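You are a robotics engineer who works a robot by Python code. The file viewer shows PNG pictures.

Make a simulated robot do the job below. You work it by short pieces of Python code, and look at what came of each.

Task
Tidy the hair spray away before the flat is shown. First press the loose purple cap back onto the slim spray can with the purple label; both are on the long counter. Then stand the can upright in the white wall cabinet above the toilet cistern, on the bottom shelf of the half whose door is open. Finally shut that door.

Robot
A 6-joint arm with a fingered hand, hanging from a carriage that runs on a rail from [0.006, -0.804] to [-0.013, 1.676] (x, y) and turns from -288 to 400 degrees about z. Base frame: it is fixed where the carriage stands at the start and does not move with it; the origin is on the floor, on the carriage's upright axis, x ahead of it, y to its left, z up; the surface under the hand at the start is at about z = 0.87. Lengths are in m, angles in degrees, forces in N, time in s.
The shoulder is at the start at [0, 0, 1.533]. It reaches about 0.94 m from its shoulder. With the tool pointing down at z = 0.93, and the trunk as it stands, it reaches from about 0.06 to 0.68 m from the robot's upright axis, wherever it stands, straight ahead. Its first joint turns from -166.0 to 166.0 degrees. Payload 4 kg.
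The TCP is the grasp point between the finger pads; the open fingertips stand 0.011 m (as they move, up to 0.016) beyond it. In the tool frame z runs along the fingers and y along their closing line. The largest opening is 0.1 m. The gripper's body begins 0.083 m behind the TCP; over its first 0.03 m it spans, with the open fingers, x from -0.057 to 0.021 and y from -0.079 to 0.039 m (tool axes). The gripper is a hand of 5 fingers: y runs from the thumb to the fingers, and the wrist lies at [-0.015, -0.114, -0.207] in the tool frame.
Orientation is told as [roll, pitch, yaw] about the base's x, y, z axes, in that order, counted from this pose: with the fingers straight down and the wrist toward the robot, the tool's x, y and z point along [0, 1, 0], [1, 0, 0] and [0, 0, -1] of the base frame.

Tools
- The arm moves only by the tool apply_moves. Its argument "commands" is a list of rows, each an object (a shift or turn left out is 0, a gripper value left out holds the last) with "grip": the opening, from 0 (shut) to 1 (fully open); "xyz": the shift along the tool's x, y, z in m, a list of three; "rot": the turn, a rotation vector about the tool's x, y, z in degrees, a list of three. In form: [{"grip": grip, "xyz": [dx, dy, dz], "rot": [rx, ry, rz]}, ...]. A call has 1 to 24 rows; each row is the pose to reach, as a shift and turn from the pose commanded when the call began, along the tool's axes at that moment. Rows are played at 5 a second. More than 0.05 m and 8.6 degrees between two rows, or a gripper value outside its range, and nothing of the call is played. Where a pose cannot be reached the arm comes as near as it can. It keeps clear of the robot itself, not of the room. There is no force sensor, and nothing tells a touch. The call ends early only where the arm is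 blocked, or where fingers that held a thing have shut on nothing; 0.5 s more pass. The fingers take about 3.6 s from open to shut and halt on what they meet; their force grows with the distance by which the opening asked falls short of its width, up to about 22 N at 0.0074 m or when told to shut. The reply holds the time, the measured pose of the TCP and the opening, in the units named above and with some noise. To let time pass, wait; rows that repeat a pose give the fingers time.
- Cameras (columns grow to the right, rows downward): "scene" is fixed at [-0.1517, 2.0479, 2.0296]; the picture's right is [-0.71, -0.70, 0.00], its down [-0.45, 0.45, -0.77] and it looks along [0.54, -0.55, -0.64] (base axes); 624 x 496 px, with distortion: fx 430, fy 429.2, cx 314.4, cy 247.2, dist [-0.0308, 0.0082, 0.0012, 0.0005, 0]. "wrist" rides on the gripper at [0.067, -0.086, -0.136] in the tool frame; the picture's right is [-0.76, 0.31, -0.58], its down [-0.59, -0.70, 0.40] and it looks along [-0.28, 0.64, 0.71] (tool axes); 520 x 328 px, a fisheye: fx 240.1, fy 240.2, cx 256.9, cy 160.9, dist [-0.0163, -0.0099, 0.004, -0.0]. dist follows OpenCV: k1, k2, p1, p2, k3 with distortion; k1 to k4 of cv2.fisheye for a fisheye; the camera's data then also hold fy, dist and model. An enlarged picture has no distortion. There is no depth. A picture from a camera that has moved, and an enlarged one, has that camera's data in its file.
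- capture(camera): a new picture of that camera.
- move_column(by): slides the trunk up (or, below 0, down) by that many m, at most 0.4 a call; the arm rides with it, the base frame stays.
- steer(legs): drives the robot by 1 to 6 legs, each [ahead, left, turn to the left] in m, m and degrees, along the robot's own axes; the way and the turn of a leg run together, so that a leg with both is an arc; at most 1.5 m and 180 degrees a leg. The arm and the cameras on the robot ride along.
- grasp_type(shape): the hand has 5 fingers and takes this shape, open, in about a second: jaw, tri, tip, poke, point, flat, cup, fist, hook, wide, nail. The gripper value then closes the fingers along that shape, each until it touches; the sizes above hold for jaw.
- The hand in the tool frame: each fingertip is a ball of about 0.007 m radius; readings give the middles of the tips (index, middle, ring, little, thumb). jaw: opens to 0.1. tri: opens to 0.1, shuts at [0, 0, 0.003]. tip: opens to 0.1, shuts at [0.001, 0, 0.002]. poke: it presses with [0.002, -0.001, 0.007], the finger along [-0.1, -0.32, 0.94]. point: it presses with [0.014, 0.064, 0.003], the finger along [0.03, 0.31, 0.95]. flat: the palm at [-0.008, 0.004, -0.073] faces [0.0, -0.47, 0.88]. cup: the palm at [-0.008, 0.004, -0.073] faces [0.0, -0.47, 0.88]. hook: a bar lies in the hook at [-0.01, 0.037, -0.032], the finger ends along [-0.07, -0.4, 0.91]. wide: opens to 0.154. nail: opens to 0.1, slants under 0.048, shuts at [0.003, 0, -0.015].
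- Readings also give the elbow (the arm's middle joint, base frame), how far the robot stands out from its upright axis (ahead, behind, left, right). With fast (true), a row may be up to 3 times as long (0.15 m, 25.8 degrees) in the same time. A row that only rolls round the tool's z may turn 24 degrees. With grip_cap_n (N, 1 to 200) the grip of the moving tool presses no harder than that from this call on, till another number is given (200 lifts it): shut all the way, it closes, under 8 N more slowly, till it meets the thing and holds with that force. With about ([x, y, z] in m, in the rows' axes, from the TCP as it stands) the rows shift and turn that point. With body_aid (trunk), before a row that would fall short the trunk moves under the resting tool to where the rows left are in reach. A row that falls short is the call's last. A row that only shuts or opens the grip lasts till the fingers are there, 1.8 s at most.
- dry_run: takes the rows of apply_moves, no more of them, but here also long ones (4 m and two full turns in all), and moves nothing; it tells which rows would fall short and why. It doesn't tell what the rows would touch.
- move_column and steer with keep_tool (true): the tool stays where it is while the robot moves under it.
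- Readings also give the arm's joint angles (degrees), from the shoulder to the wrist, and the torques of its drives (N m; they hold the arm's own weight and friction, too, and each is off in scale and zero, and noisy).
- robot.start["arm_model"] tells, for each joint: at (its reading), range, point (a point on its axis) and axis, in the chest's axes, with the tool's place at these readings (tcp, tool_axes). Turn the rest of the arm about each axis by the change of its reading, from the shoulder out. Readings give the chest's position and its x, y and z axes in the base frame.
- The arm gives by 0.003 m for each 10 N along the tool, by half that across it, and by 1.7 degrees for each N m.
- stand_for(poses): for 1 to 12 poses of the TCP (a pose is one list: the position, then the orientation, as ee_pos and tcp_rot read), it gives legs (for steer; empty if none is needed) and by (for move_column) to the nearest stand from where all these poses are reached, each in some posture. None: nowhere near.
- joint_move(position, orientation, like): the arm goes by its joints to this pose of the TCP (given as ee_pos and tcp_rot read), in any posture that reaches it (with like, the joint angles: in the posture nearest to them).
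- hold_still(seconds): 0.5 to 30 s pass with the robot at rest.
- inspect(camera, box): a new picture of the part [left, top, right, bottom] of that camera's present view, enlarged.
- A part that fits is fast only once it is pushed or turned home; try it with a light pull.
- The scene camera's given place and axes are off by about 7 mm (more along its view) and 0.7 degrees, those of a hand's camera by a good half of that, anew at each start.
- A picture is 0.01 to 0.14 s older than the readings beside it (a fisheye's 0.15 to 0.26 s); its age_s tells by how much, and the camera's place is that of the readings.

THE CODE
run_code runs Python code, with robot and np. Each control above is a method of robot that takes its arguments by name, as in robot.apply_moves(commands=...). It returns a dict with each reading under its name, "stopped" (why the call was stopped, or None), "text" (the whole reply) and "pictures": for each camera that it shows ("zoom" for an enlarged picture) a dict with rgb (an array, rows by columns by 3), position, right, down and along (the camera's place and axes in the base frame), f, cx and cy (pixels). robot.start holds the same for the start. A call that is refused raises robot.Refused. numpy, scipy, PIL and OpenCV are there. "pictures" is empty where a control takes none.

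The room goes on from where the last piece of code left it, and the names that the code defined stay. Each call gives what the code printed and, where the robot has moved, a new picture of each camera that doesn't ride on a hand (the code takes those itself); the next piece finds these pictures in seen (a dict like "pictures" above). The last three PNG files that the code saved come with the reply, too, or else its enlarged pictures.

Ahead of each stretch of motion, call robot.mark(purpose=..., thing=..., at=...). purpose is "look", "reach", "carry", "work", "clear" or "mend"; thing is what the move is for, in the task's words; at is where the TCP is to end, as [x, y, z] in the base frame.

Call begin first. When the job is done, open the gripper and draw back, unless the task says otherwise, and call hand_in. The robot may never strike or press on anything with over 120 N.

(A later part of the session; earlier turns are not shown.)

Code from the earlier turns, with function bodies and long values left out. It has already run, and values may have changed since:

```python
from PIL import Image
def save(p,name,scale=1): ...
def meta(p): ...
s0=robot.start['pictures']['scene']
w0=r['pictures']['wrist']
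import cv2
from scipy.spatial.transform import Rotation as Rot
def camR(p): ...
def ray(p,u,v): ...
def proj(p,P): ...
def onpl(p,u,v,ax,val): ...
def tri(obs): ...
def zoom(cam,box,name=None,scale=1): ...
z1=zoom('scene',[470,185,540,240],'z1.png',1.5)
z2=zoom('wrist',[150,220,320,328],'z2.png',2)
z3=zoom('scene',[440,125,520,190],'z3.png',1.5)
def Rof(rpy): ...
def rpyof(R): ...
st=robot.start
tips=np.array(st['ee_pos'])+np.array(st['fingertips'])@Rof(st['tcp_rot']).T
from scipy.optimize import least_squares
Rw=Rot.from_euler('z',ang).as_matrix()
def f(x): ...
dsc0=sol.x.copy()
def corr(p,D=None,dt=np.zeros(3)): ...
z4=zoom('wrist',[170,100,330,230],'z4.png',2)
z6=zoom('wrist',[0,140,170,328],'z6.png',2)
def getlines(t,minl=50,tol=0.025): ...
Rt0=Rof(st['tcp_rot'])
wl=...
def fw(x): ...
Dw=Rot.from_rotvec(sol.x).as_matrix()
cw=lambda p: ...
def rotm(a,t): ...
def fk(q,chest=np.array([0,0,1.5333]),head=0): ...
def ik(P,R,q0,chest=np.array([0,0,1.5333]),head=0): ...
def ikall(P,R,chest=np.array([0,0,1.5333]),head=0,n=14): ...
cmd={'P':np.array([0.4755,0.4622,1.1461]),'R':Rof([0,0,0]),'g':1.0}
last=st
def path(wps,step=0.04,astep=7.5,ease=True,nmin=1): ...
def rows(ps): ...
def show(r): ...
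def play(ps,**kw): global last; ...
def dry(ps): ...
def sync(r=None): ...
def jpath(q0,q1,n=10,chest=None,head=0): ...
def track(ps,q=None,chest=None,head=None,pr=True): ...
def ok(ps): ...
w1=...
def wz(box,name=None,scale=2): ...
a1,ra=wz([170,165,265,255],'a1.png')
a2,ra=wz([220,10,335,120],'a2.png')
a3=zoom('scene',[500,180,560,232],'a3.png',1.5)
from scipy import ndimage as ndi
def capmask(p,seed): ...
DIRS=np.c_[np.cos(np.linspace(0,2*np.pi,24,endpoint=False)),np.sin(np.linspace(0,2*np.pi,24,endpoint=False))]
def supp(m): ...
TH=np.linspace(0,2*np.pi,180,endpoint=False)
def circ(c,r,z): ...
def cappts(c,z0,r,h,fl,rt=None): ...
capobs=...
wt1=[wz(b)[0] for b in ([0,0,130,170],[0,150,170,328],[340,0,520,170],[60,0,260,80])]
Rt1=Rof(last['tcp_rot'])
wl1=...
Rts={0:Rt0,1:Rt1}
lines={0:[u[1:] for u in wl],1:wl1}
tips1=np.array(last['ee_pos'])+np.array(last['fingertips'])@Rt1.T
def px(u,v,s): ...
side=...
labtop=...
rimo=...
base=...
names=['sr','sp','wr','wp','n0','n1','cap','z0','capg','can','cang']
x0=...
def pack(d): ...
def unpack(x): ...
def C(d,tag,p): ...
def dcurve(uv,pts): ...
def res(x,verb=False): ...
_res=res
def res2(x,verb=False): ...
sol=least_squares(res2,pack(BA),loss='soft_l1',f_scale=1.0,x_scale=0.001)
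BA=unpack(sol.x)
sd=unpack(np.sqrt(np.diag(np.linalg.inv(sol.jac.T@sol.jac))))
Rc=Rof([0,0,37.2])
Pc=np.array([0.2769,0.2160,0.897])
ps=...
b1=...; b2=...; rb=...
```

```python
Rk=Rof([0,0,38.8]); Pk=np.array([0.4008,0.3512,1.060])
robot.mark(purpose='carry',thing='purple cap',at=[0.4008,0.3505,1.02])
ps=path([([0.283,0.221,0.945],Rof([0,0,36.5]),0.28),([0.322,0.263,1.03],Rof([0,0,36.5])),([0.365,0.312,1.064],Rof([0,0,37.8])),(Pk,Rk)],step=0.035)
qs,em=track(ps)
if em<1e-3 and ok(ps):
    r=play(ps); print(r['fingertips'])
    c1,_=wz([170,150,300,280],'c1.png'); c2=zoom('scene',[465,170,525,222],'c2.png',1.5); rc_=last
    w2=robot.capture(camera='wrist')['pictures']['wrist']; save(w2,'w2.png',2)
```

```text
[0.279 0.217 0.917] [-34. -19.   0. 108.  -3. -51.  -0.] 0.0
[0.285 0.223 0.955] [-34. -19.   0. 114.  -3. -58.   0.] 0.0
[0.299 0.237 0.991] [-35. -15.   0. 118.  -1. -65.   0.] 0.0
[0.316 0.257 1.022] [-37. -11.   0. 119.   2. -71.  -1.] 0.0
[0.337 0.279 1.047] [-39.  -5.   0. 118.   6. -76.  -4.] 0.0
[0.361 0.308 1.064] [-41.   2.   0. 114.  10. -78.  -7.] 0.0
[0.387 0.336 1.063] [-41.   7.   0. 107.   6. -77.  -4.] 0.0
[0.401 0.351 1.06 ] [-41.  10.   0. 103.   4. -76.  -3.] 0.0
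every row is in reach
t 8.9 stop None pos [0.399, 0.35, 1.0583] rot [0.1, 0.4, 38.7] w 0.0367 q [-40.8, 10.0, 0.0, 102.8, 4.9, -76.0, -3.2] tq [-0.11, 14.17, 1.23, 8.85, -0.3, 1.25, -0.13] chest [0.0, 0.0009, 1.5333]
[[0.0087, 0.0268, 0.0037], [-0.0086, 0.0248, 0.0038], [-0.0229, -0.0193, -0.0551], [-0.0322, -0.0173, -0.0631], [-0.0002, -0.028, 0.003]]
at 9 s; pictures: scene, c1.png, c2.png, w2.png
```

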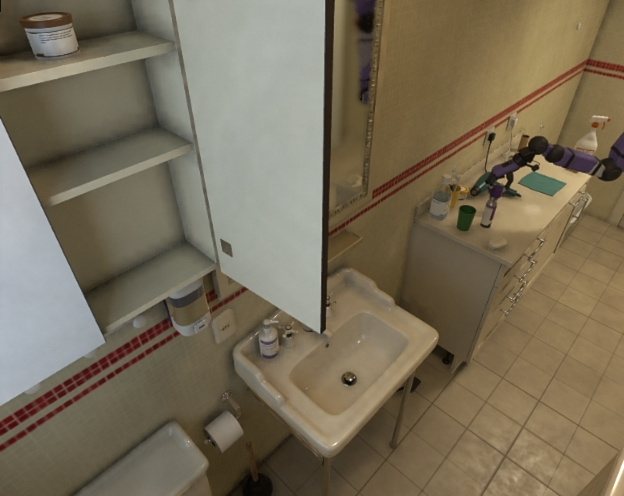

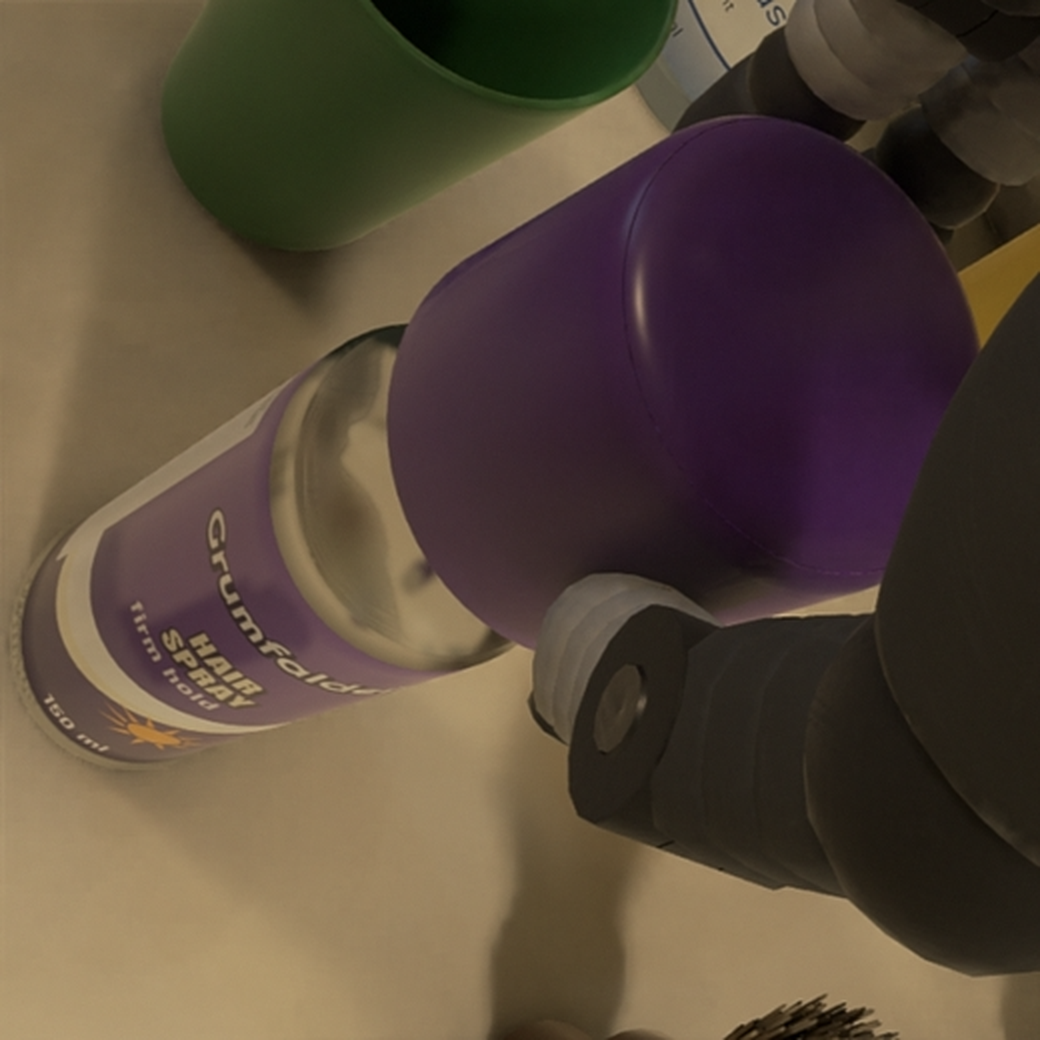

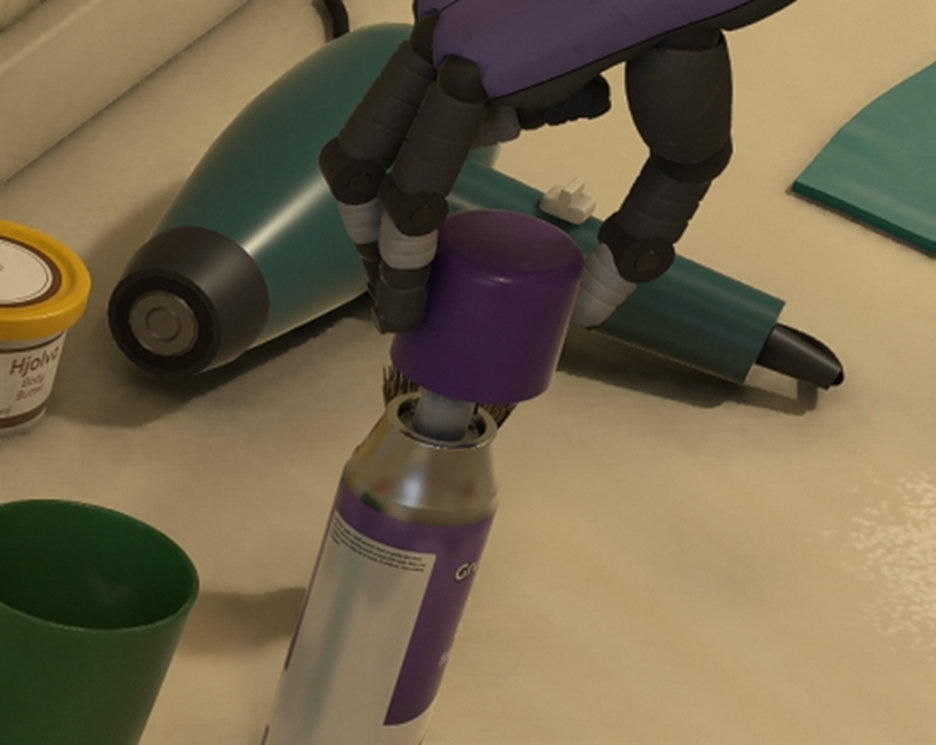

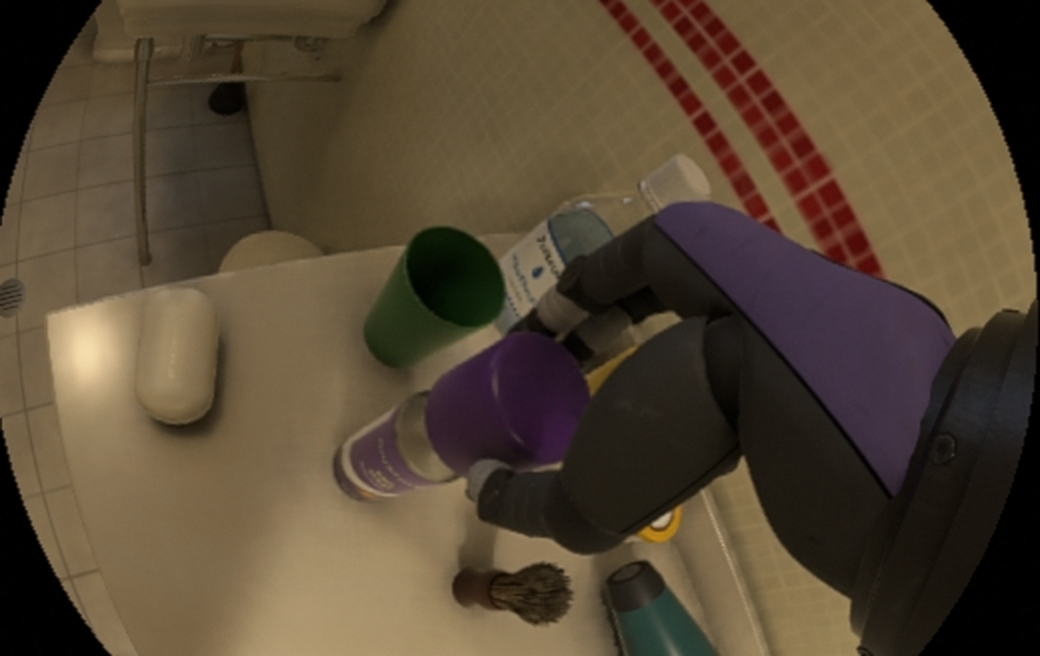

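```python
from scipy.spatial import ConvexHull
Rts[2]=Rof(rc_['tcp_rot'])
def hulld(p,X,pts):
    uv=proj(p,X);h=ConvexHull(uv);return (np.c_[np.array(pts),np.ones(len(pts))]@h.equations.T).max(1)
def refine(p,X,pts,w=4):
    # snap rough points to the strongest colour edge along the model outline's normal
    uv=proj(p,X);h=ConvexHull(uv);im=ndi.gaussian_filter(p['rgb'].astype(float),(0.7,0.7,0));out=[]
    for q in pts:
        q=np.array(q);n=h.equations[np.argmax(h.equations@np.r_[q,1])][:2];t=np.array([-n[1],n[0]])
        s=np.arange(-w,w+.01,0.1)
        pr=np.mean([[ndi.map_coordinates(im[...,c],((q+k*t)[None]+s[:,None]*n)[:,::-1].T,order=3) for c in range(3)] for k in(-2,-1,0,1,2)],0)
        g=np.linalg.norm(np.gradient(pr,axis=1),axis=0);out.append(q+n*s[np.argmax(g)])
    return np.array(out)
capM=cappts([0,0],0,*BA['capg'])
def capX(x): return capM@Rot.from_rotvec([x[3],x[4],0]).as_matrix().T+x[:3]
def canX(c): return np.vstack([circ(c,BA['cang'][0],BA['z0'][0]+0.001),circ(c,BA['cang'][0],BA['z0'][0]+0.12)])
C1=C(BA,2,c1);C2=C(BA,'s',c2)
xi=np.array([0.399,0.35,1.028,0,0])
pw=refine(C1,capX(xi),[px(*a,2) for a in [(388,420),(395,360),(420,306),(460,264),(530,221),(600,179),(660,141),(750,116),(830,137),(900,187),(962,290),(975,330),(397,490),(425,560),(470,612),(515,641),(780,614),(860,591)]],2.5)
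pz=refine(C2,capX(xi),[px(*a,1.5) for a in [(470,211),(510,211),(550,225),(577,246),(565,335),(556,368),(540,395),(500,403),(460,400),(420,385),(397,366),(392,347)]],2.5)
cw_=refine(C1,canX(BA['can']),[px(*a,2) for a in [(100,511),(170,461),(250,406),(290,378),(230,740),(300,719),(370,697),(410,684)]],2.5)
cz=refine(C2,canX(BA['can']),[px(*a,1.5) for a in [(337,490),(312,575),(288,660),(270,722),(492,522),(472,590),(452,660),(432,728)]],2.5)
lw=[px(*a,2) for a in [(274,440),(272,510),(295,580),(335,632),(390,664)]]
def fit(y):
    x=y[:5];Cw=dict(C1);Cw['position']=C1['position']+y[7:10]
    return np.r_[hulld(Cw,capX(x),pw),hulld(C2,capX(x),pz)*2,hulld(Cw,canX(y[5:7]),cw_),hulld(C2,canX(y[5:7]),cz)*2,dcurve(proj(Cw,circ(y[5:7],BA['cang'][0],BA['z0'][0]+BA['cang'][1])),lw),y[7:10]/0.001]
s=least_squares(fit,np.r_[xi,BA['can'],0,0,0],x_scale=0.001,loss='soft_l1')
print(s.x,np.degrees(s.x[3:5]));print(s.fun.round(1));print(np.sqrt(np.diag(np.linalg.inv(s.jac.T@s.jac))))
print('offset can-cap',s.x[5:7]-s.x[:2]); fitc=s.x.copy()
```

```text
[ 0.3993  0.34    1.0247  0.0409  0.0356  0.4044  0.3409  0.0007 -0.0129
 -0.0079] [2.3458 2.0418]
[  0.   -0.4   0.4   1.5   1.7   1.6   1.5  -0.1  -0.6   0.3   0.3   1.1
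   0.3   1.5   3.3   5.8   6.7   1.8   2.3   3.7   0.9  -6.4  -0.1   1.
  -2.9  -0.9   0.8   2.4  10.   14.4  -1.2  -1.3  -1.3  -2.9  -3.4  -2.8
  -4.4  -2.1   0.1  -0.4   0.    0.7   1.8   1.4   2.7   7.2  -0.3  -0.9
  -0.9  -0.3  -0.7   0.7 -12.9  -7.9]
[0.0006 0.0013 0.0007 0.0097 0.0246 0.0004 0.0012 0.0007 0.0012 0.001 ]
offset can-cap [0.0051 0.001 ]
at 9 s; pictures: none, as the robot has not moved
```

```python
from PIL import ImageDraw
def overlay(p,Xs,pts,name,s=2):
    im=Image.fromarray(p['rgb']);im=im.resize((int(im.width*s),int(im.height*s)),Image.LANCZOS);d=ImageDraw.Draw(im)
    for X in Xs:
        uv=proj(p,X);h=ConvexHull(uv);v=(uv[list(h.vertices)+[h.vertices[0]]]+.5)*s-.5;d.line([tuple(a) for a in v],fill=(0,255,0))
    for q in pts:
        u,v=(np.array(q)+.5)*s-.5;d.ellipse([u-2,v-2,u+2,v+2],fill=(255,0,0))
    im.save(name)
print(meta(c1),meta(c2),meta(w2))
overlay(C1,[capX(xi),canX(BA['can'])],list(pw)+list(cw_),'o1.png');overlay(C2,[capX(xi),canX(BA['can'])],list(pz)+list(cz),'o2.png')
```

```text
{'position': array([0.2916, 0.3495, 1.1961]), 'right': array([ 0.7141, -0.398 ,  0.5759]), 'down': array([-0.1813, -0.8997, -0.397 ]), 'along': array([ 0.6762,  0.1791, -0.7146]), 'f': 835.9, 'cx': 351.8, 'cy': 39.5, 'age_s': 0.259} {'position': array([-0.1517,  2.0479,  2.0296]), 'right': array([-0.7106, -0.7036,  0.    ]), 'down': array([-0.4474,  0.4518, -0.7718]), 'along': array([ 0.5431, -0.5484, -0.6359]), 'f': 4050.3, 'cx': -1399.3, 'cy': 735.6, 'age_s': 0.076} {'position': array([0.2916, 0.3495, 1.1961]), 'right': array([ 0.7141, -0.398 ,  0.5759]), 'down': array([-0.1813, -0.8997, -0.397 ]), 'along': array([ 0.6762,  0.1791, -0.7146]), 'f': 240.1, 'cx': 256.9, 'cy': 160.9, 'fy': 240.2, 'dist': array([-0.0163, -0.0099,  0.004 , -0.    ]), 'model':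 'fisheye', 'age_s': 0.259}
at 9 s; pictures: o1.png, o2.png
```

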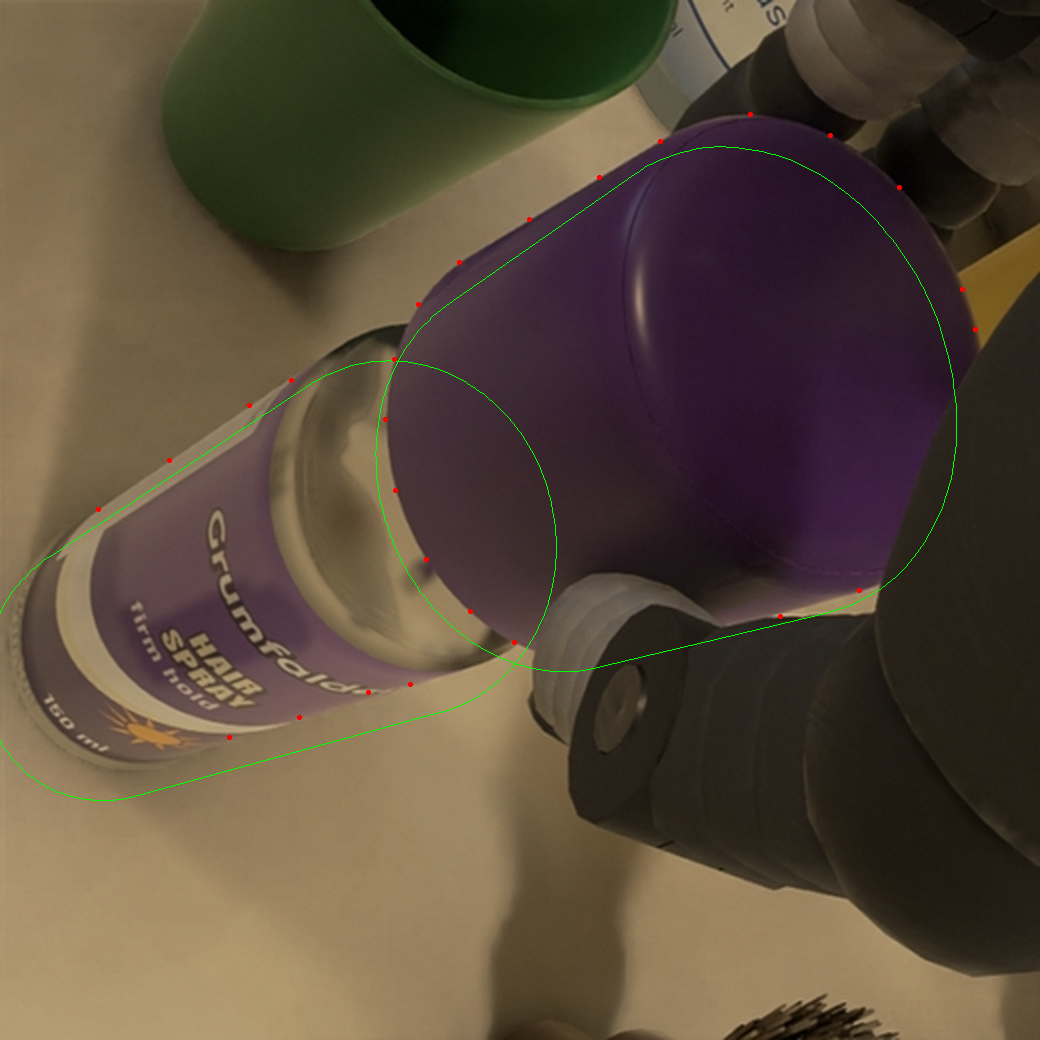

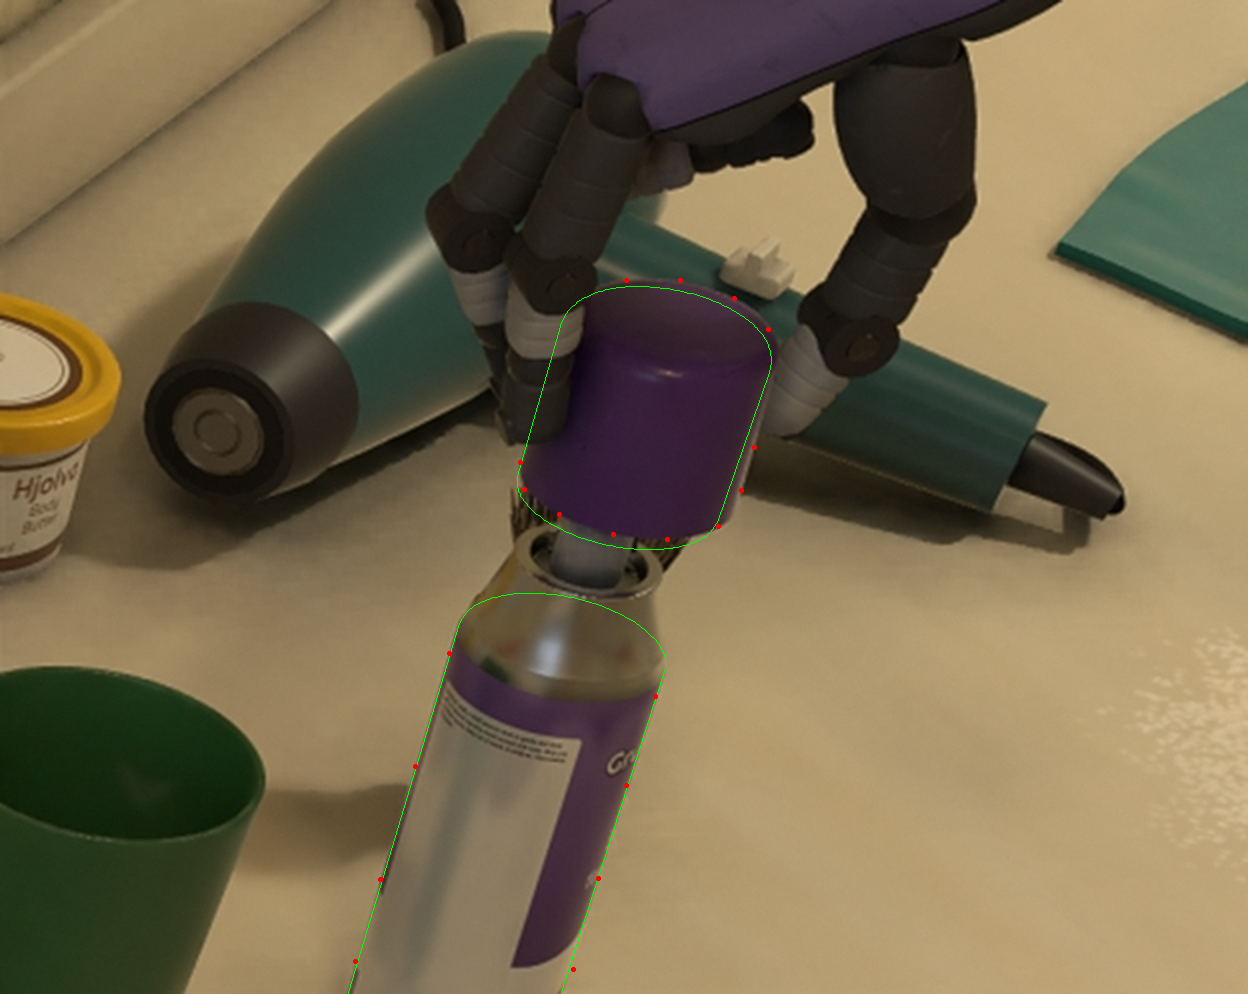

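```python
def warp(src,dst):
    h,w=dst['rgb'].shape[:2];u,v=np.meshgrid(np.arange(w),np.arange(h))
    d=np.c_[(u.ravel()-dst['cx'])/dst['f'],(v.ravel()-dst['cy'])/dst['f'],np.ones(u.size)]@camR(dst).T
    uv=proj(src,src['position']+d).astype(np.float32)
    return cv2.remap(src['rgb'],uv[:,0].reshape(h,w),uv[:,1].reshape(h,w),cv2.INTER_CUBIC)
for nm,a,b in(('c1',w2,c1),('a1',w1,a1),('a2',w1,a2),('z2',w0,z2),('z4',w0,z4),('z1',s0,z1)):
    W=warp(a,b);g=lambda x:cv2.GaussianBlur(cv2.cvtColor(x,cv2.COLOR_RGB2GRAY).astype(np.float32),(0,0),2)
    try:
        cc,M=cv2.findTransformECC(g(b['rgb']),g(W),np.eye(2,3,dtype=np.float32),cv2.MOTION_AFFINE,(3,100,1e-6),ndi.binary_erosion(W.sum(2)>0,iterations=10).astype(np.uint8),1)
        print(nm,round(cc,3),M.ravel(),M@[260,260,1]-260)
    except Exception as e: print(nm,e)
print(BA['wr'],np.degrees(BA['wr']))
wt2=[wz(b)[0] for b in ([0,0,130,170],[0,150,130,328],[280,0,480,140],[60,0,260,130])]
wl2=[]
for t in wt2: wl2+=getlines(t,tol=0.035)
lines[2]=wl2
for t in lines:
    f_=lambda x: np.array([(Rts[t]@Rot.from_rotvec(x).as_matrix()@Rts[t].T@n)@Rw[:,k]*l for n,l,k in lines[t]])
    s_=least_squares(f_,np.zeros(3),loss='cauchy',f_scale=0.3);print(t,len(lines[t]),np.degrees(s_.x),np.median(abs(s_.fun)))
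Image.fromarray(np.hstack([warp(w2,c1),c1['rgb']])).save('cmp.png')
```

```text
c1 0.986 [ 1.      0.0016 -1.9578  0.0014  1.0002 -2.8754] [-1.5463 -2.4497]
a1 0.995 [ 0.9999  0.005  -4.2042 -0.0006  1.0035 -3.4805] [-2.906  -2.7233]
a2 0.983 [ 1.0012 -0.0003 -2.2166 -0.0002  1.0004 -2.2194] [-1.9867 -2.1521]
z2 0.995 [ 1.0001 -0.0005 -0.9831 -0.0003  0.9989 -1.0515] [-1.0911 -1.3989]
z4 0.99 [ 1.0008  0.001  -1.9636  0.0003  1.0004 -1.8557] [-1.5032 -1.6699]
z1 0.974 [ 1.0018  0.0033 -4.3741 -0.0058  1.0003 -2.2702] [-3.0483 -3.6994]
[0.0027 0.0042 0.0054] [0.1559 0.2427 0.3069]
0 209 [0.2088 0.2742 0.2513] 0.20947870371272592
1 191 [0.3001 0.2247 0.6097] 0.23677935414724802
2 112 [0.3533 0.4929 0.281 ] 0.1729954973997237
at 9 s; pictures: cmp.png
```

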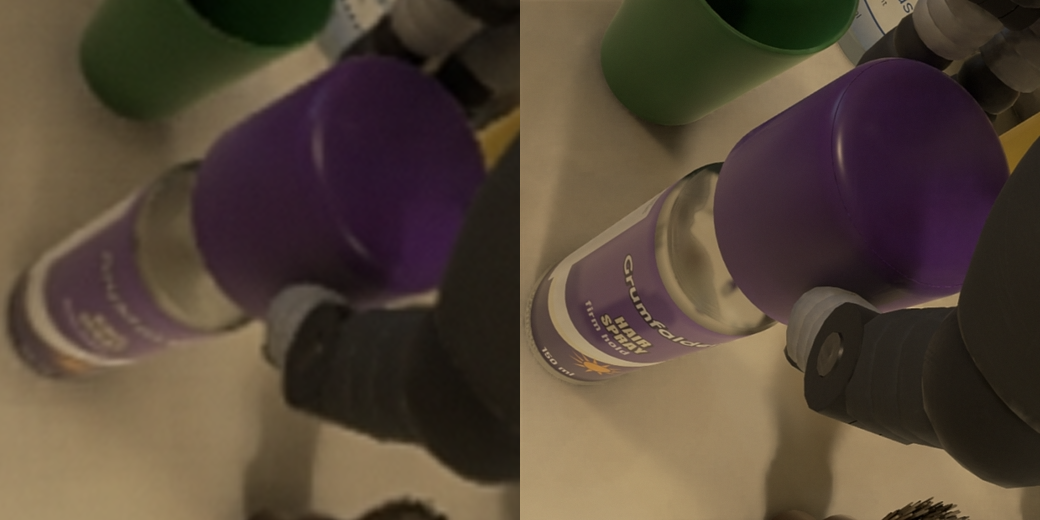

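```python
Rts[3]=Rof(rb['tcp_rot'])
pw=[px(*a,2) for a in [(388,420),(396,360),(420,306),(460,264),(530,221),(600,179),(660,141),(750,116),(830,137),(900,188),(961,290),(974,330),(396,490),(426,560),(470,612),(515,641),(780,614),(860,591)]]
pb=[px(*a,2) for a in [(229,550),(240,470),(290,394),(380,335),(480,270),(560,219),(630,204),(720,225),(800,278),(870,380),(895,455),(245,650),(290,735),(360,799),(640,778),(770,738)]]
mc=capmask(c2,(330,210)); mb=capmask(b2,(270,310))
def edgepts(m,keep):
    cs=cv2.findContours(m.astype(np.uint8),cv2.RETR_EXTERNAL,cv2.CHAIN_APPROX_NONE)[0][0][:,0].astype(float)
    c=cs.mean(0);cs=cs+0.4*(cs-c)/np.linalg.norm(cs-c,axis=1)[:,None]
    return [q for q in cs[::8] if keep(*(q*1.5))]
pz=edgepts(mc,lambda u,v:(u>455 or v>345))
pzb=edgepts(mb,lambda u,v:(u>380 or v>478))
side2=[(2,c1,[px(*a,2) for a in [(100,511),(170,461),(250,406),(290,379),(230,739),(300,718),(370,696),(410,684)]])]
lab2=[(2,c1,lw)]
base2=[(2,c1,[px(*a,2) for a in [(22,600),(19,660),(45,725),(110,768)]])]
side+=side2;labtop+=lab2;base+=base2
names=['sr','sp','wr','wp','n0','n1','cap','z0','capg','can','cang','n2','n3','t0','t1','t2','t3','cb','cc']
x0=dict(BA);x0.update({k:np.zeros(3) for k in('n2','n3','t0','t1','t2','t3')});x0['cb']=np.r_[BA['cap'],BA['z0'],0,0];x0['cc']=xi.copy()
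def C(d,tag,p):
    if tag=='s': return corr(p,Rot.from_rotvec(d['sr']).as_matrix(),d['sp'])
    Rt=Rts[tag]; return corr(p,Rt@Rot.from_rotvec(d['wr']+d.get('n%d'%tag,0)).as_matrix()@Rt.T,Rt@d['wp']+d.get('t%d'%tag,0))
def res3(x,verb=False):
    d=unpack(x);o={}
    o['pr']=np.r_[d['n2']/np.radians(0.2),d['n3']/np.radians(0.2),d['t0']/0.0015,d['t1']/0.0015,d['t2']/0.0015,d['t3']/0.0015,(d['cb'][2]-d['z0'][0])/0.001]
    o['cw']=hulld(C(d,2,c1),cappts([0,0],0,*d['capg'])@Rot.from_rotvec([*d['cc'][3:],0]).as_matrix().T+d['cc'][:3],pw)
    o['cs']=hulld(C(d,'s',c2),cappts([0,0],0,*d['capg'])@Rot.from_rotvec([*d['cc'][3:],0]).as_matrix().T+d['cc'][:3],pz)
    o['bw']=hulld(C(d,3,b1),cappts([0,0],0,*d['capg'])@Rot.from_rotvec([*d['cb'][3:],0]).as_matrix().T+d['cb'][:3],pb)
    o['bs']=hulld(C(d,'s',b2),cappts([0,0],0,*d['capg'])@Rot.from_rotvec([*d['cb'][3:],0]).as_matrix().T+d['cb'][:3],pzb)
    if verb:
        for k,v in o.items(): print(k,v.round(1))
    return np.r_[res2(x,verb),np.concatenate(list(o.values()))]
sol=least_squares(res3,pack(x0),loss='soft_l1',f_scale=1.0,x_scale=0.001,max_nfev=60)
BA=unpack(sol.x);res3(sol.x,True)
sd=unpack(np.sqrt(np.diag(np.linalg.inv(sol.jac.T@sol.jac))))
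for k in names: print(k,BA[k],sd[k])
capM=cappts([0,0],0,*BA['capg'])
overlay(C(BA,2,c1),[capX(BA['cc']),canX(BA['can'])],list(pw),'o1.png');overlay(C(BA,'s',c2),[capX(BA['cc']),canX(BA['can'])],list(pz),'o2.png')
```

```text
pr [ 1.4  0.7 -0.2 -0.2  0.4  0.   0.7  0.  -0.2  0.   0.6  1.7 -0.5 -1.1
 -0.5 -0.2 -0.2 -0.7 -0.3]
cw [-0.2  0.2  1.   2.2  1.5  0.4  0.2 -0.2 -0.4  0.9 -0.2  0.1  0.6  1.6
  2.4  2.9  3.   0.7]
cs [ 1.9 -0.9 -0.9  1.8  0.4 -0.2 -1.2 -1.   4.7 11.1 18.7 26.7 25.1 25.
 19.9 14.1  5.2 -0.3 -1.3 -1.7 -1.5 -1.5 -2.4 -2.  -2.3 -1.7 -2.1 -2.5
 -1.9 -1.4 -0.9  0.6 -0.8 -0.1  0.8  0.9  1.   1.4  1.6  1.8  2.6  2.1
  2.2]
bw [-1.6  0.5  0.6 -0.5 -0.7  0.6  0.6 -0.3  0.9 -0.1 -0.4 -1.2  0.5  3.7
  1.1 -3.9]
bs [-1.7 -2.3 -2.6 -1.6 -1.1 -1.1 -0.5 -0.9 -0.6 -0.6  0.1 -0.6 -0.5 -0.3
  0.4 -1.  -0.6 -0.9 -0.4 -0.8 -1.2  0.3 -0.1  0.4  2.  -0.2 -0.  -0.3
 -0.6 -0.6 -0.6 -0.9 -1.5 -2.5]
prior 1.51 [-0.4 -3.9  0.6  0.5 -0.5  0.1  0.7  1.2  0.9  0.2 -0.2  1.4  0.2 -0.9
 -0.6 -0.9 -0.3  4.2]
cap 0.69 
side 1.3 
lab 1.67 [ 0.6  0.2 -0.2  0.5  0.5  0.5  0.4  1.  -0.3 -0.5 -0.1  0.4 -2.  -3.7
 -4.  -2.9 -1.7]
rim 0.46 [ 0.1  0.1 -0.1 -0.3  0.2 -0.2  0.2  0.3 -0.3  0.  -0.9  1.2]
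base 1.54 [ 1.7  0.1 -1.8  0.1 -0.8 -0.2  0.6  2.  -0.5 -0.6 -0.   0.5 -2.  -3.8
 -2.5  1.1]
noz 0.4 [-0.3 -0.3  0.8  0.  -0.1  0.3]
tips 0.43 [-0.1  1.   0.  -0.1 -0.4  0.1 -0.4 -0.5  0.2  0.3  0.1  0.5  0.5  0.7]
lines 1.15 
sr [-0.0065 -0.0067 -0.0089] [0.0007 0.0023 0.0008]
sp [ 0.0026 -0.0025  0.0006] [0.0032 0.0042 0.0029]
wr [0.0035 0.0063 0.0049] [0.0024 0.0023 0.0024]
wp [ 0.0007 -0.0007  0.0042] [0.0017 0.0013 0.0017]
n0 [ 0.0003 -0.0013 -0.0008] [0.0024 0.0024 0.0024]
n1 [-0.0013 -0.0004  0.0059] [0.0025 0.0024 0.0025]
cap [0.2774 0.2179] [0.0011 0.0018]
z0 [0.8678] [0.0017]
capg [0.0226 0.045  0.0061 0.0233] [0.0002 0.0007 0.0012 0.0002]
can [0.4014 0.3527] [0.0011 0.0016]
cang [0.0227 0.1201 0.0164 0.1451 0.1555] [0.0001 0.0005 0.0002 0.0007 0.0009]
n2 [ 0.0049  0.0026 -0.0008] [0.0027 0.0025 0.0024]
n3 [-0.0007  0.0014  0.0002] [0.0035 0.0037 0.0035]
t0 [ 0.001   0.     -0.0004] [0.0014 0.001  0.0012]
t1 [0.0001 0.001  0.0025] [0.0009 0.0012 0.0012]
t2 [-0.0007 -0.0017 -0.0008] [0.0009 0.0011 0.0011]
t3 [-0.0003 -0.0002 -0.001 ] [0.001  0.0013 0.0013]
cb [ 0.2751  0.2178  0.8675  0.0335 -0.0027] [0.0012 0.002  0.0018 0.0094 0.0148]
cc [0.3969 0.3511 1.0308 0.0254 0.0395] [0.0011 0.0017 0.0016 0.0101 0.016 ]
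at 9 s; pictures: o1.png, o2.png
```

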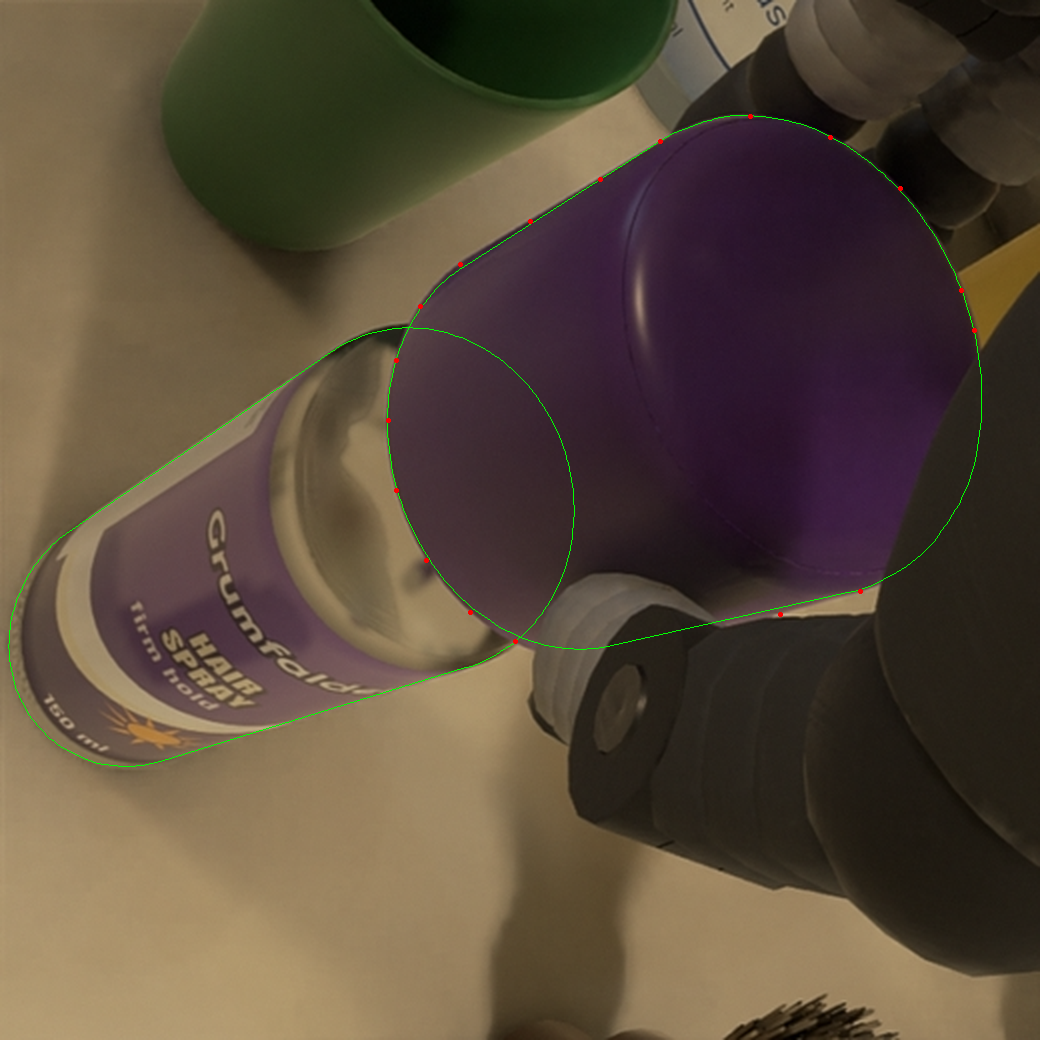

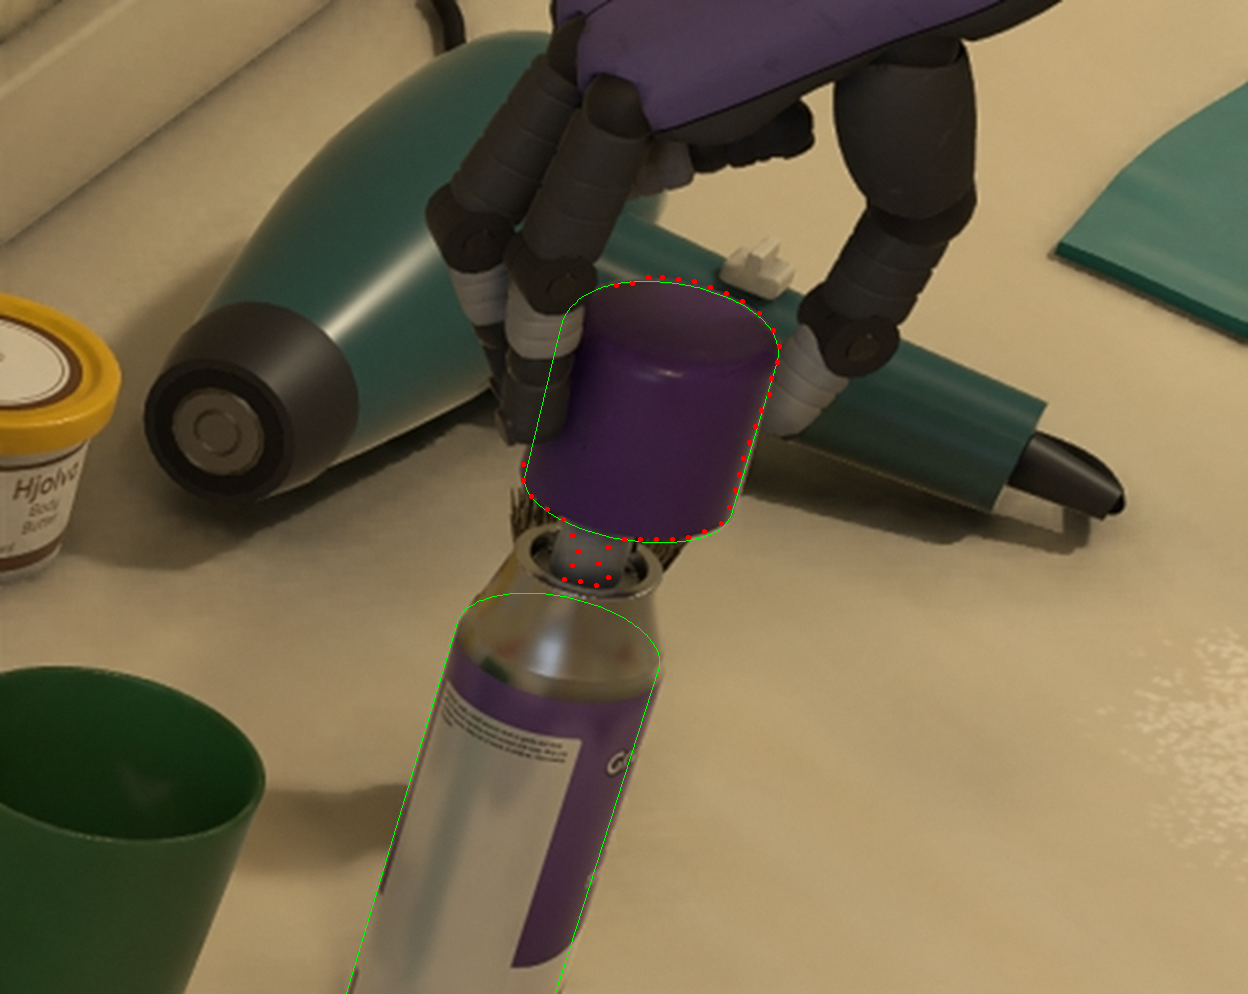

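```python
def avgzoom(cam,box,n=4):
    zs=[robot.inspect(camera=cam,box=box)['pictures']['zoom'] for _ in range(n)]
    z=dict(zs[0]);z['rgb']=np.mean([a['rgb'] for a in zs],0).round().astype(np.uint8);return z
def gam(p,g=0.65):
    q=dict(p);q['rgb']=(255*(p['rgb']/255.)**g).astype(np.uint8);return q
c3=avgzoom('scene',[478,181,514,210]);save(gam(c3),'c3.png',2);print(meta(c3))
c4=avgzoom('wrist',[190,160,300,260]);save(gam(c4),'c4.png',2);print(meta(c4))
```

```text
{'position': array([-0.1517,  2.0479,  2.0296]), 'right': array([-0.7106, -0.7036,  0.    ]), 'down': array([-0.4474,  0.4518, -0.7718]), 'along': array([ 0.5431, -0.5484, -0.6359]), 'f': 6667.4, 'cx': -2519.7, 'cy': 1058.2, 'age_s': 0.076}
{'position': array([0.2916, 0.3495, 1.1961]), 'right': array([ 0.7141, -0.398 ,  0.5759]), 'down': array([-0.1813, -0.8997, -0.397 ]), 'along': array([ 0.6762,  0.1791, -0.7146]), 'f': 1040.3, 'cx': 318.2, 'cy': 26.2, 'age_s': 0.259}
at 9 s; pictures: c3.png, c4.png
```

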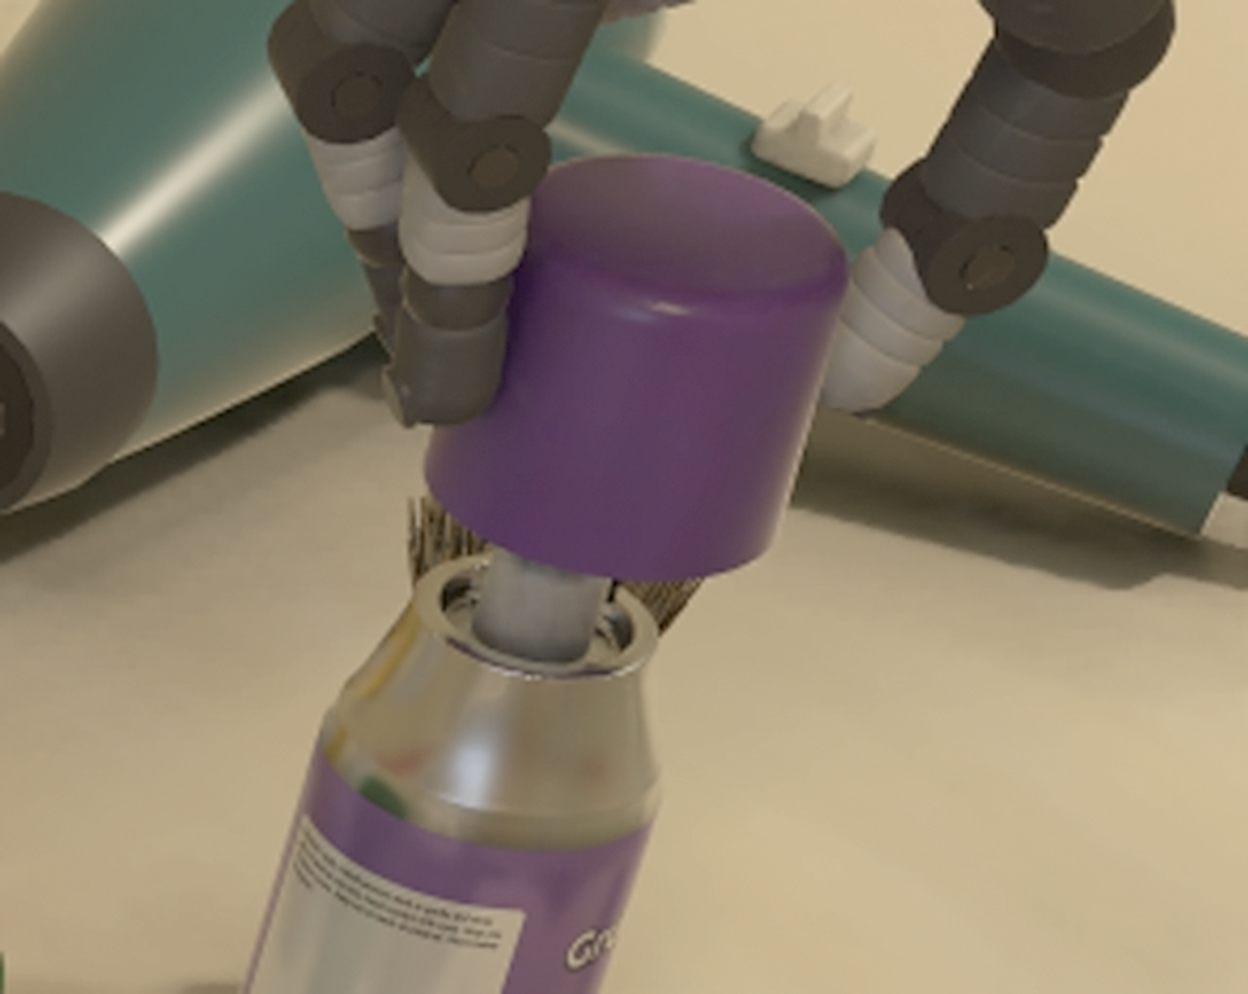

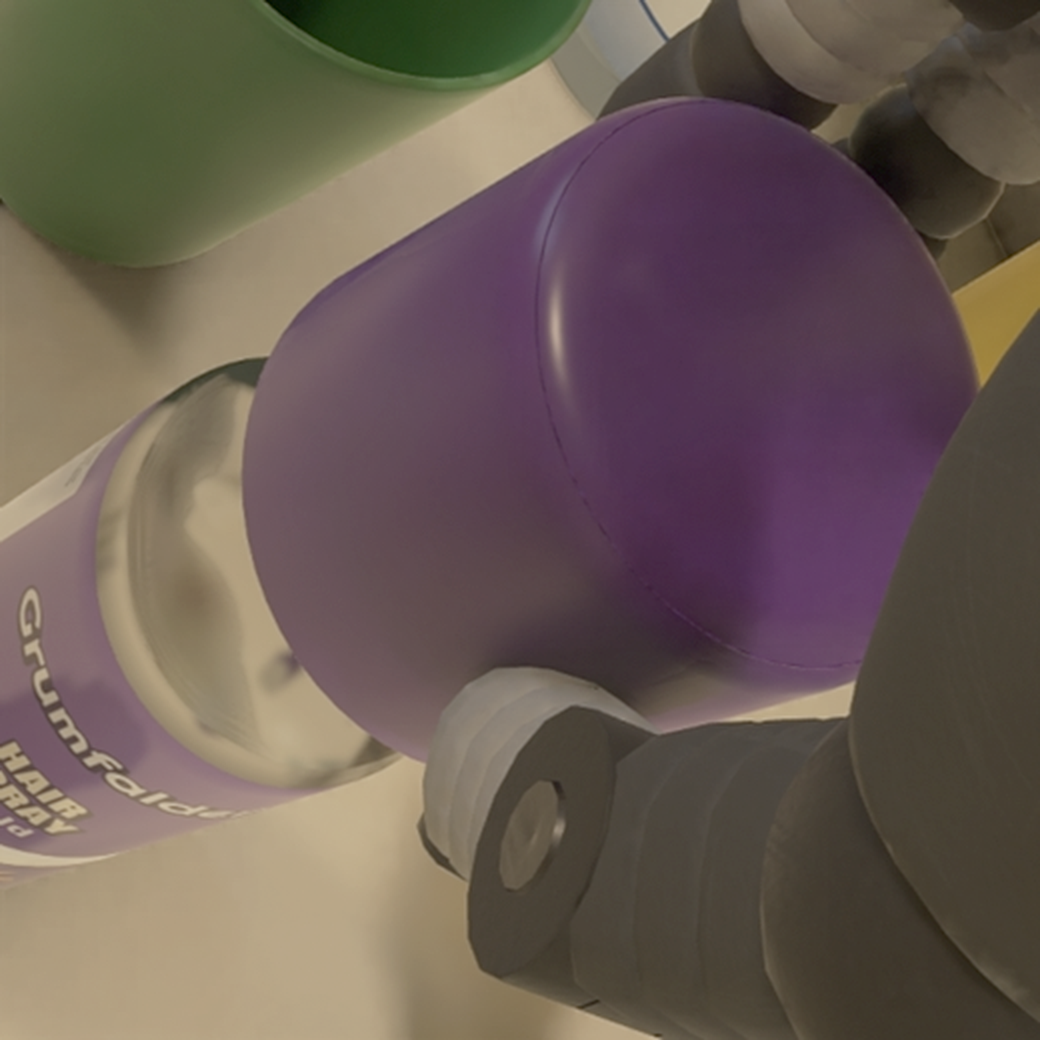

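```python
h2=lambda L:[(u/2,v/2) for u,v in L]
sp_cap=h2([(560,164),(620,153),(690,158),(760,179),(820,215),(849,270),(834,340),(812,425),(790,500),(768,548),(720,573),(660,582),(590,575),(520,557),(460,522),(425,470),(431,435)])
wp_cap=h2([(243,480),(252,400),(285,332),(330,284),(420,228),(520,169),(600,121),(690,97),(780,118),(860,168),(925,245),(965,335),(250,560),(285,638),(340,708),(400,752),(740,715),(830,688)])
sp_can=h2([(322,728),(293,830),(247,980),(657,812),(630,895),(601,985)])
wp_can=h2([(10,502),(80,455),(140,413),(40,876),(150,844),(260,811),(320,792)])
sp_lab=h2([(345,782),(400,815),(470,840),(550,850),(620,840)])
wp_lab=h2([(115,467),(97,540),(103,620),(135,690),(185,747),(245,780)])
sp_rim=h2([(413,598),(659,635)])
CS=C(BA,'s',c3);CW=C(BA,2,c4)
def fit(y,v=False):
    M=cappts([0,0],0,*y[10:14]);X=M@Rot.from_rotvec([y[3],y[4],0]).as_matrix().T+y[:3]
    Cw=dict(CW);Cw['position']=CW['position']+y[7:10]
    cx=np.vstack([circ(y[5:7],y[14],0.87),circ(y[5:7],y[14],1.0)]);L=circ(y[5:7],y[14],y[15])
    o=[hulld(Cw,X,wp_cap),hulld(CS,X,sp_cap),hulld(Cw,cx,wp_can),hulld(CS,cx,sp_can),dcurve(proj(Cw,L),wp_lab),dcurve(proj(CS,L),sp_lab),y[7:10]/0.003]
    if v:
        for a in o: print(a.round(1))
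    return np.concatenate(o)
s=least_squares(fit,np.r_[BA['cc'],BA['can'],0,0,0,BA['capg'],0.0227,0.988],x_scale=0.001,loss='soft_l1')
fit(s.x,True);print(s.x,np.degrees(s.x[3:5]));print(np.sqrt(np.diag(np.linalg.inv(s.jac.T@s.jac))))
print('offset can-cap',s.x[5:7]-s.x[:2],'drop to label top',s.x[2]-s.x[15]); fitc=s.x.copy()
```

```text
[ 1.3  1.3 -0.4 -0.9 -0.2 -0.1  0.4  0.7 -0.6  0.6  0.4 -0.9  3.5  1.8
  0.7 -0.1 -0.1  0.3]
[-0.   0.9  0.4 -0.8 -0.7 -0.1 -1.1 -2.5 -5.  -4.3 -1.4  0.  -0.7 -0.7
 -2.4 -0.3  0.9]
[ 1.   0.6  1.  -0.1  0.7  1.1  0.8]
[-0.7 -1.4 -0.9  1.4  1.1  1. ]
[-1.5 -2.5 -2.4 -3.1 -2.1 -1. ]
[1.5 0.1 0.7 1.6 2.9]
[-0.7 -0.4  0.5]
[ 0.3968  0.3492  1.0317  0.0107  0.0648  0.401   0.3515 -0.0021 -0.0012
  0.0016  0.0244  0.0437  0.0067  0.0238  0.023   0.9873] [0.6141 3.7141]
[0.001  0.003  0.0018 0.0072 0.0142 0.001  0.003  0.0009 0.003  0.0016
 0.0002 0.0008 0.0015 0.0002 0.0001 0.0019]
offset can-cap [0.0042 0.0023] drop to label top 0.044415973143894893
at 9 s; pictures: none, as the robot has not moved
```

```python
def about(pt,dR,dt):
    Pm=np.array(last['ee_pos']);off=Pm-pt
    return cmd['P']+dt+dR@off-off, dR@cmd['R']
dR=Rot.from_rotvec(np.radians([-0.9,-2.9,0])).as_matrix()
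P1,R1=about(fitc[:3],dR,np.array([0.0042,0.002,0]))
print(P1-cmd['P'],rpyof(R1))
ps=[(P1+[0,0,-0.006],R1,0.28),(P1+[0,0,-0.018],R1,0.28),(P1+[0,0,-0.028],R1,0.28)]
qs,em=track(ps)
if em<1e-3 and ok(ps):
    r=play(ps); rd=last;Rts[4]=Rof(last['tcp_rot'])
    d3=avgzoom('scene',[476,186,512,215]);save(gam(d3),'c3.png',2)
    d4=avgzoom('wrist',[170,155,300,275]);save(gam(d4),'c4.png',2)
```

```text
[0.0029 0.0024 0.0001] [-2.5193 -1.6956 38.8373]
[0.404 0.354 1.054] [-44.  10.   0. 102.  18. -72. -15.] 0.0
[0.404 0.354 1.042] [-44.   9.   0. 100.  16. -70. -12.] 0.0
[0.404 0.354 1.032] [-44.   9.   0.  99.  14. -69. -11.] 0.0
every row is in reach
t 10.0 stop None pos [0.4034, 0.3524, 1.0309] rot [-2.3, -1.7, 38.7] w 0.0393 q [-43.3, 8.6, 0.0, 99.0, 13.0, -68.7, -10.0] tq [0.25, 12.51, 1.15, 8.03, -0.15, 1.21, -0.19] chest [0.0001, 0.001, 1.5333]
at 10 s; pictures: scene, c3.png, c4.png
```

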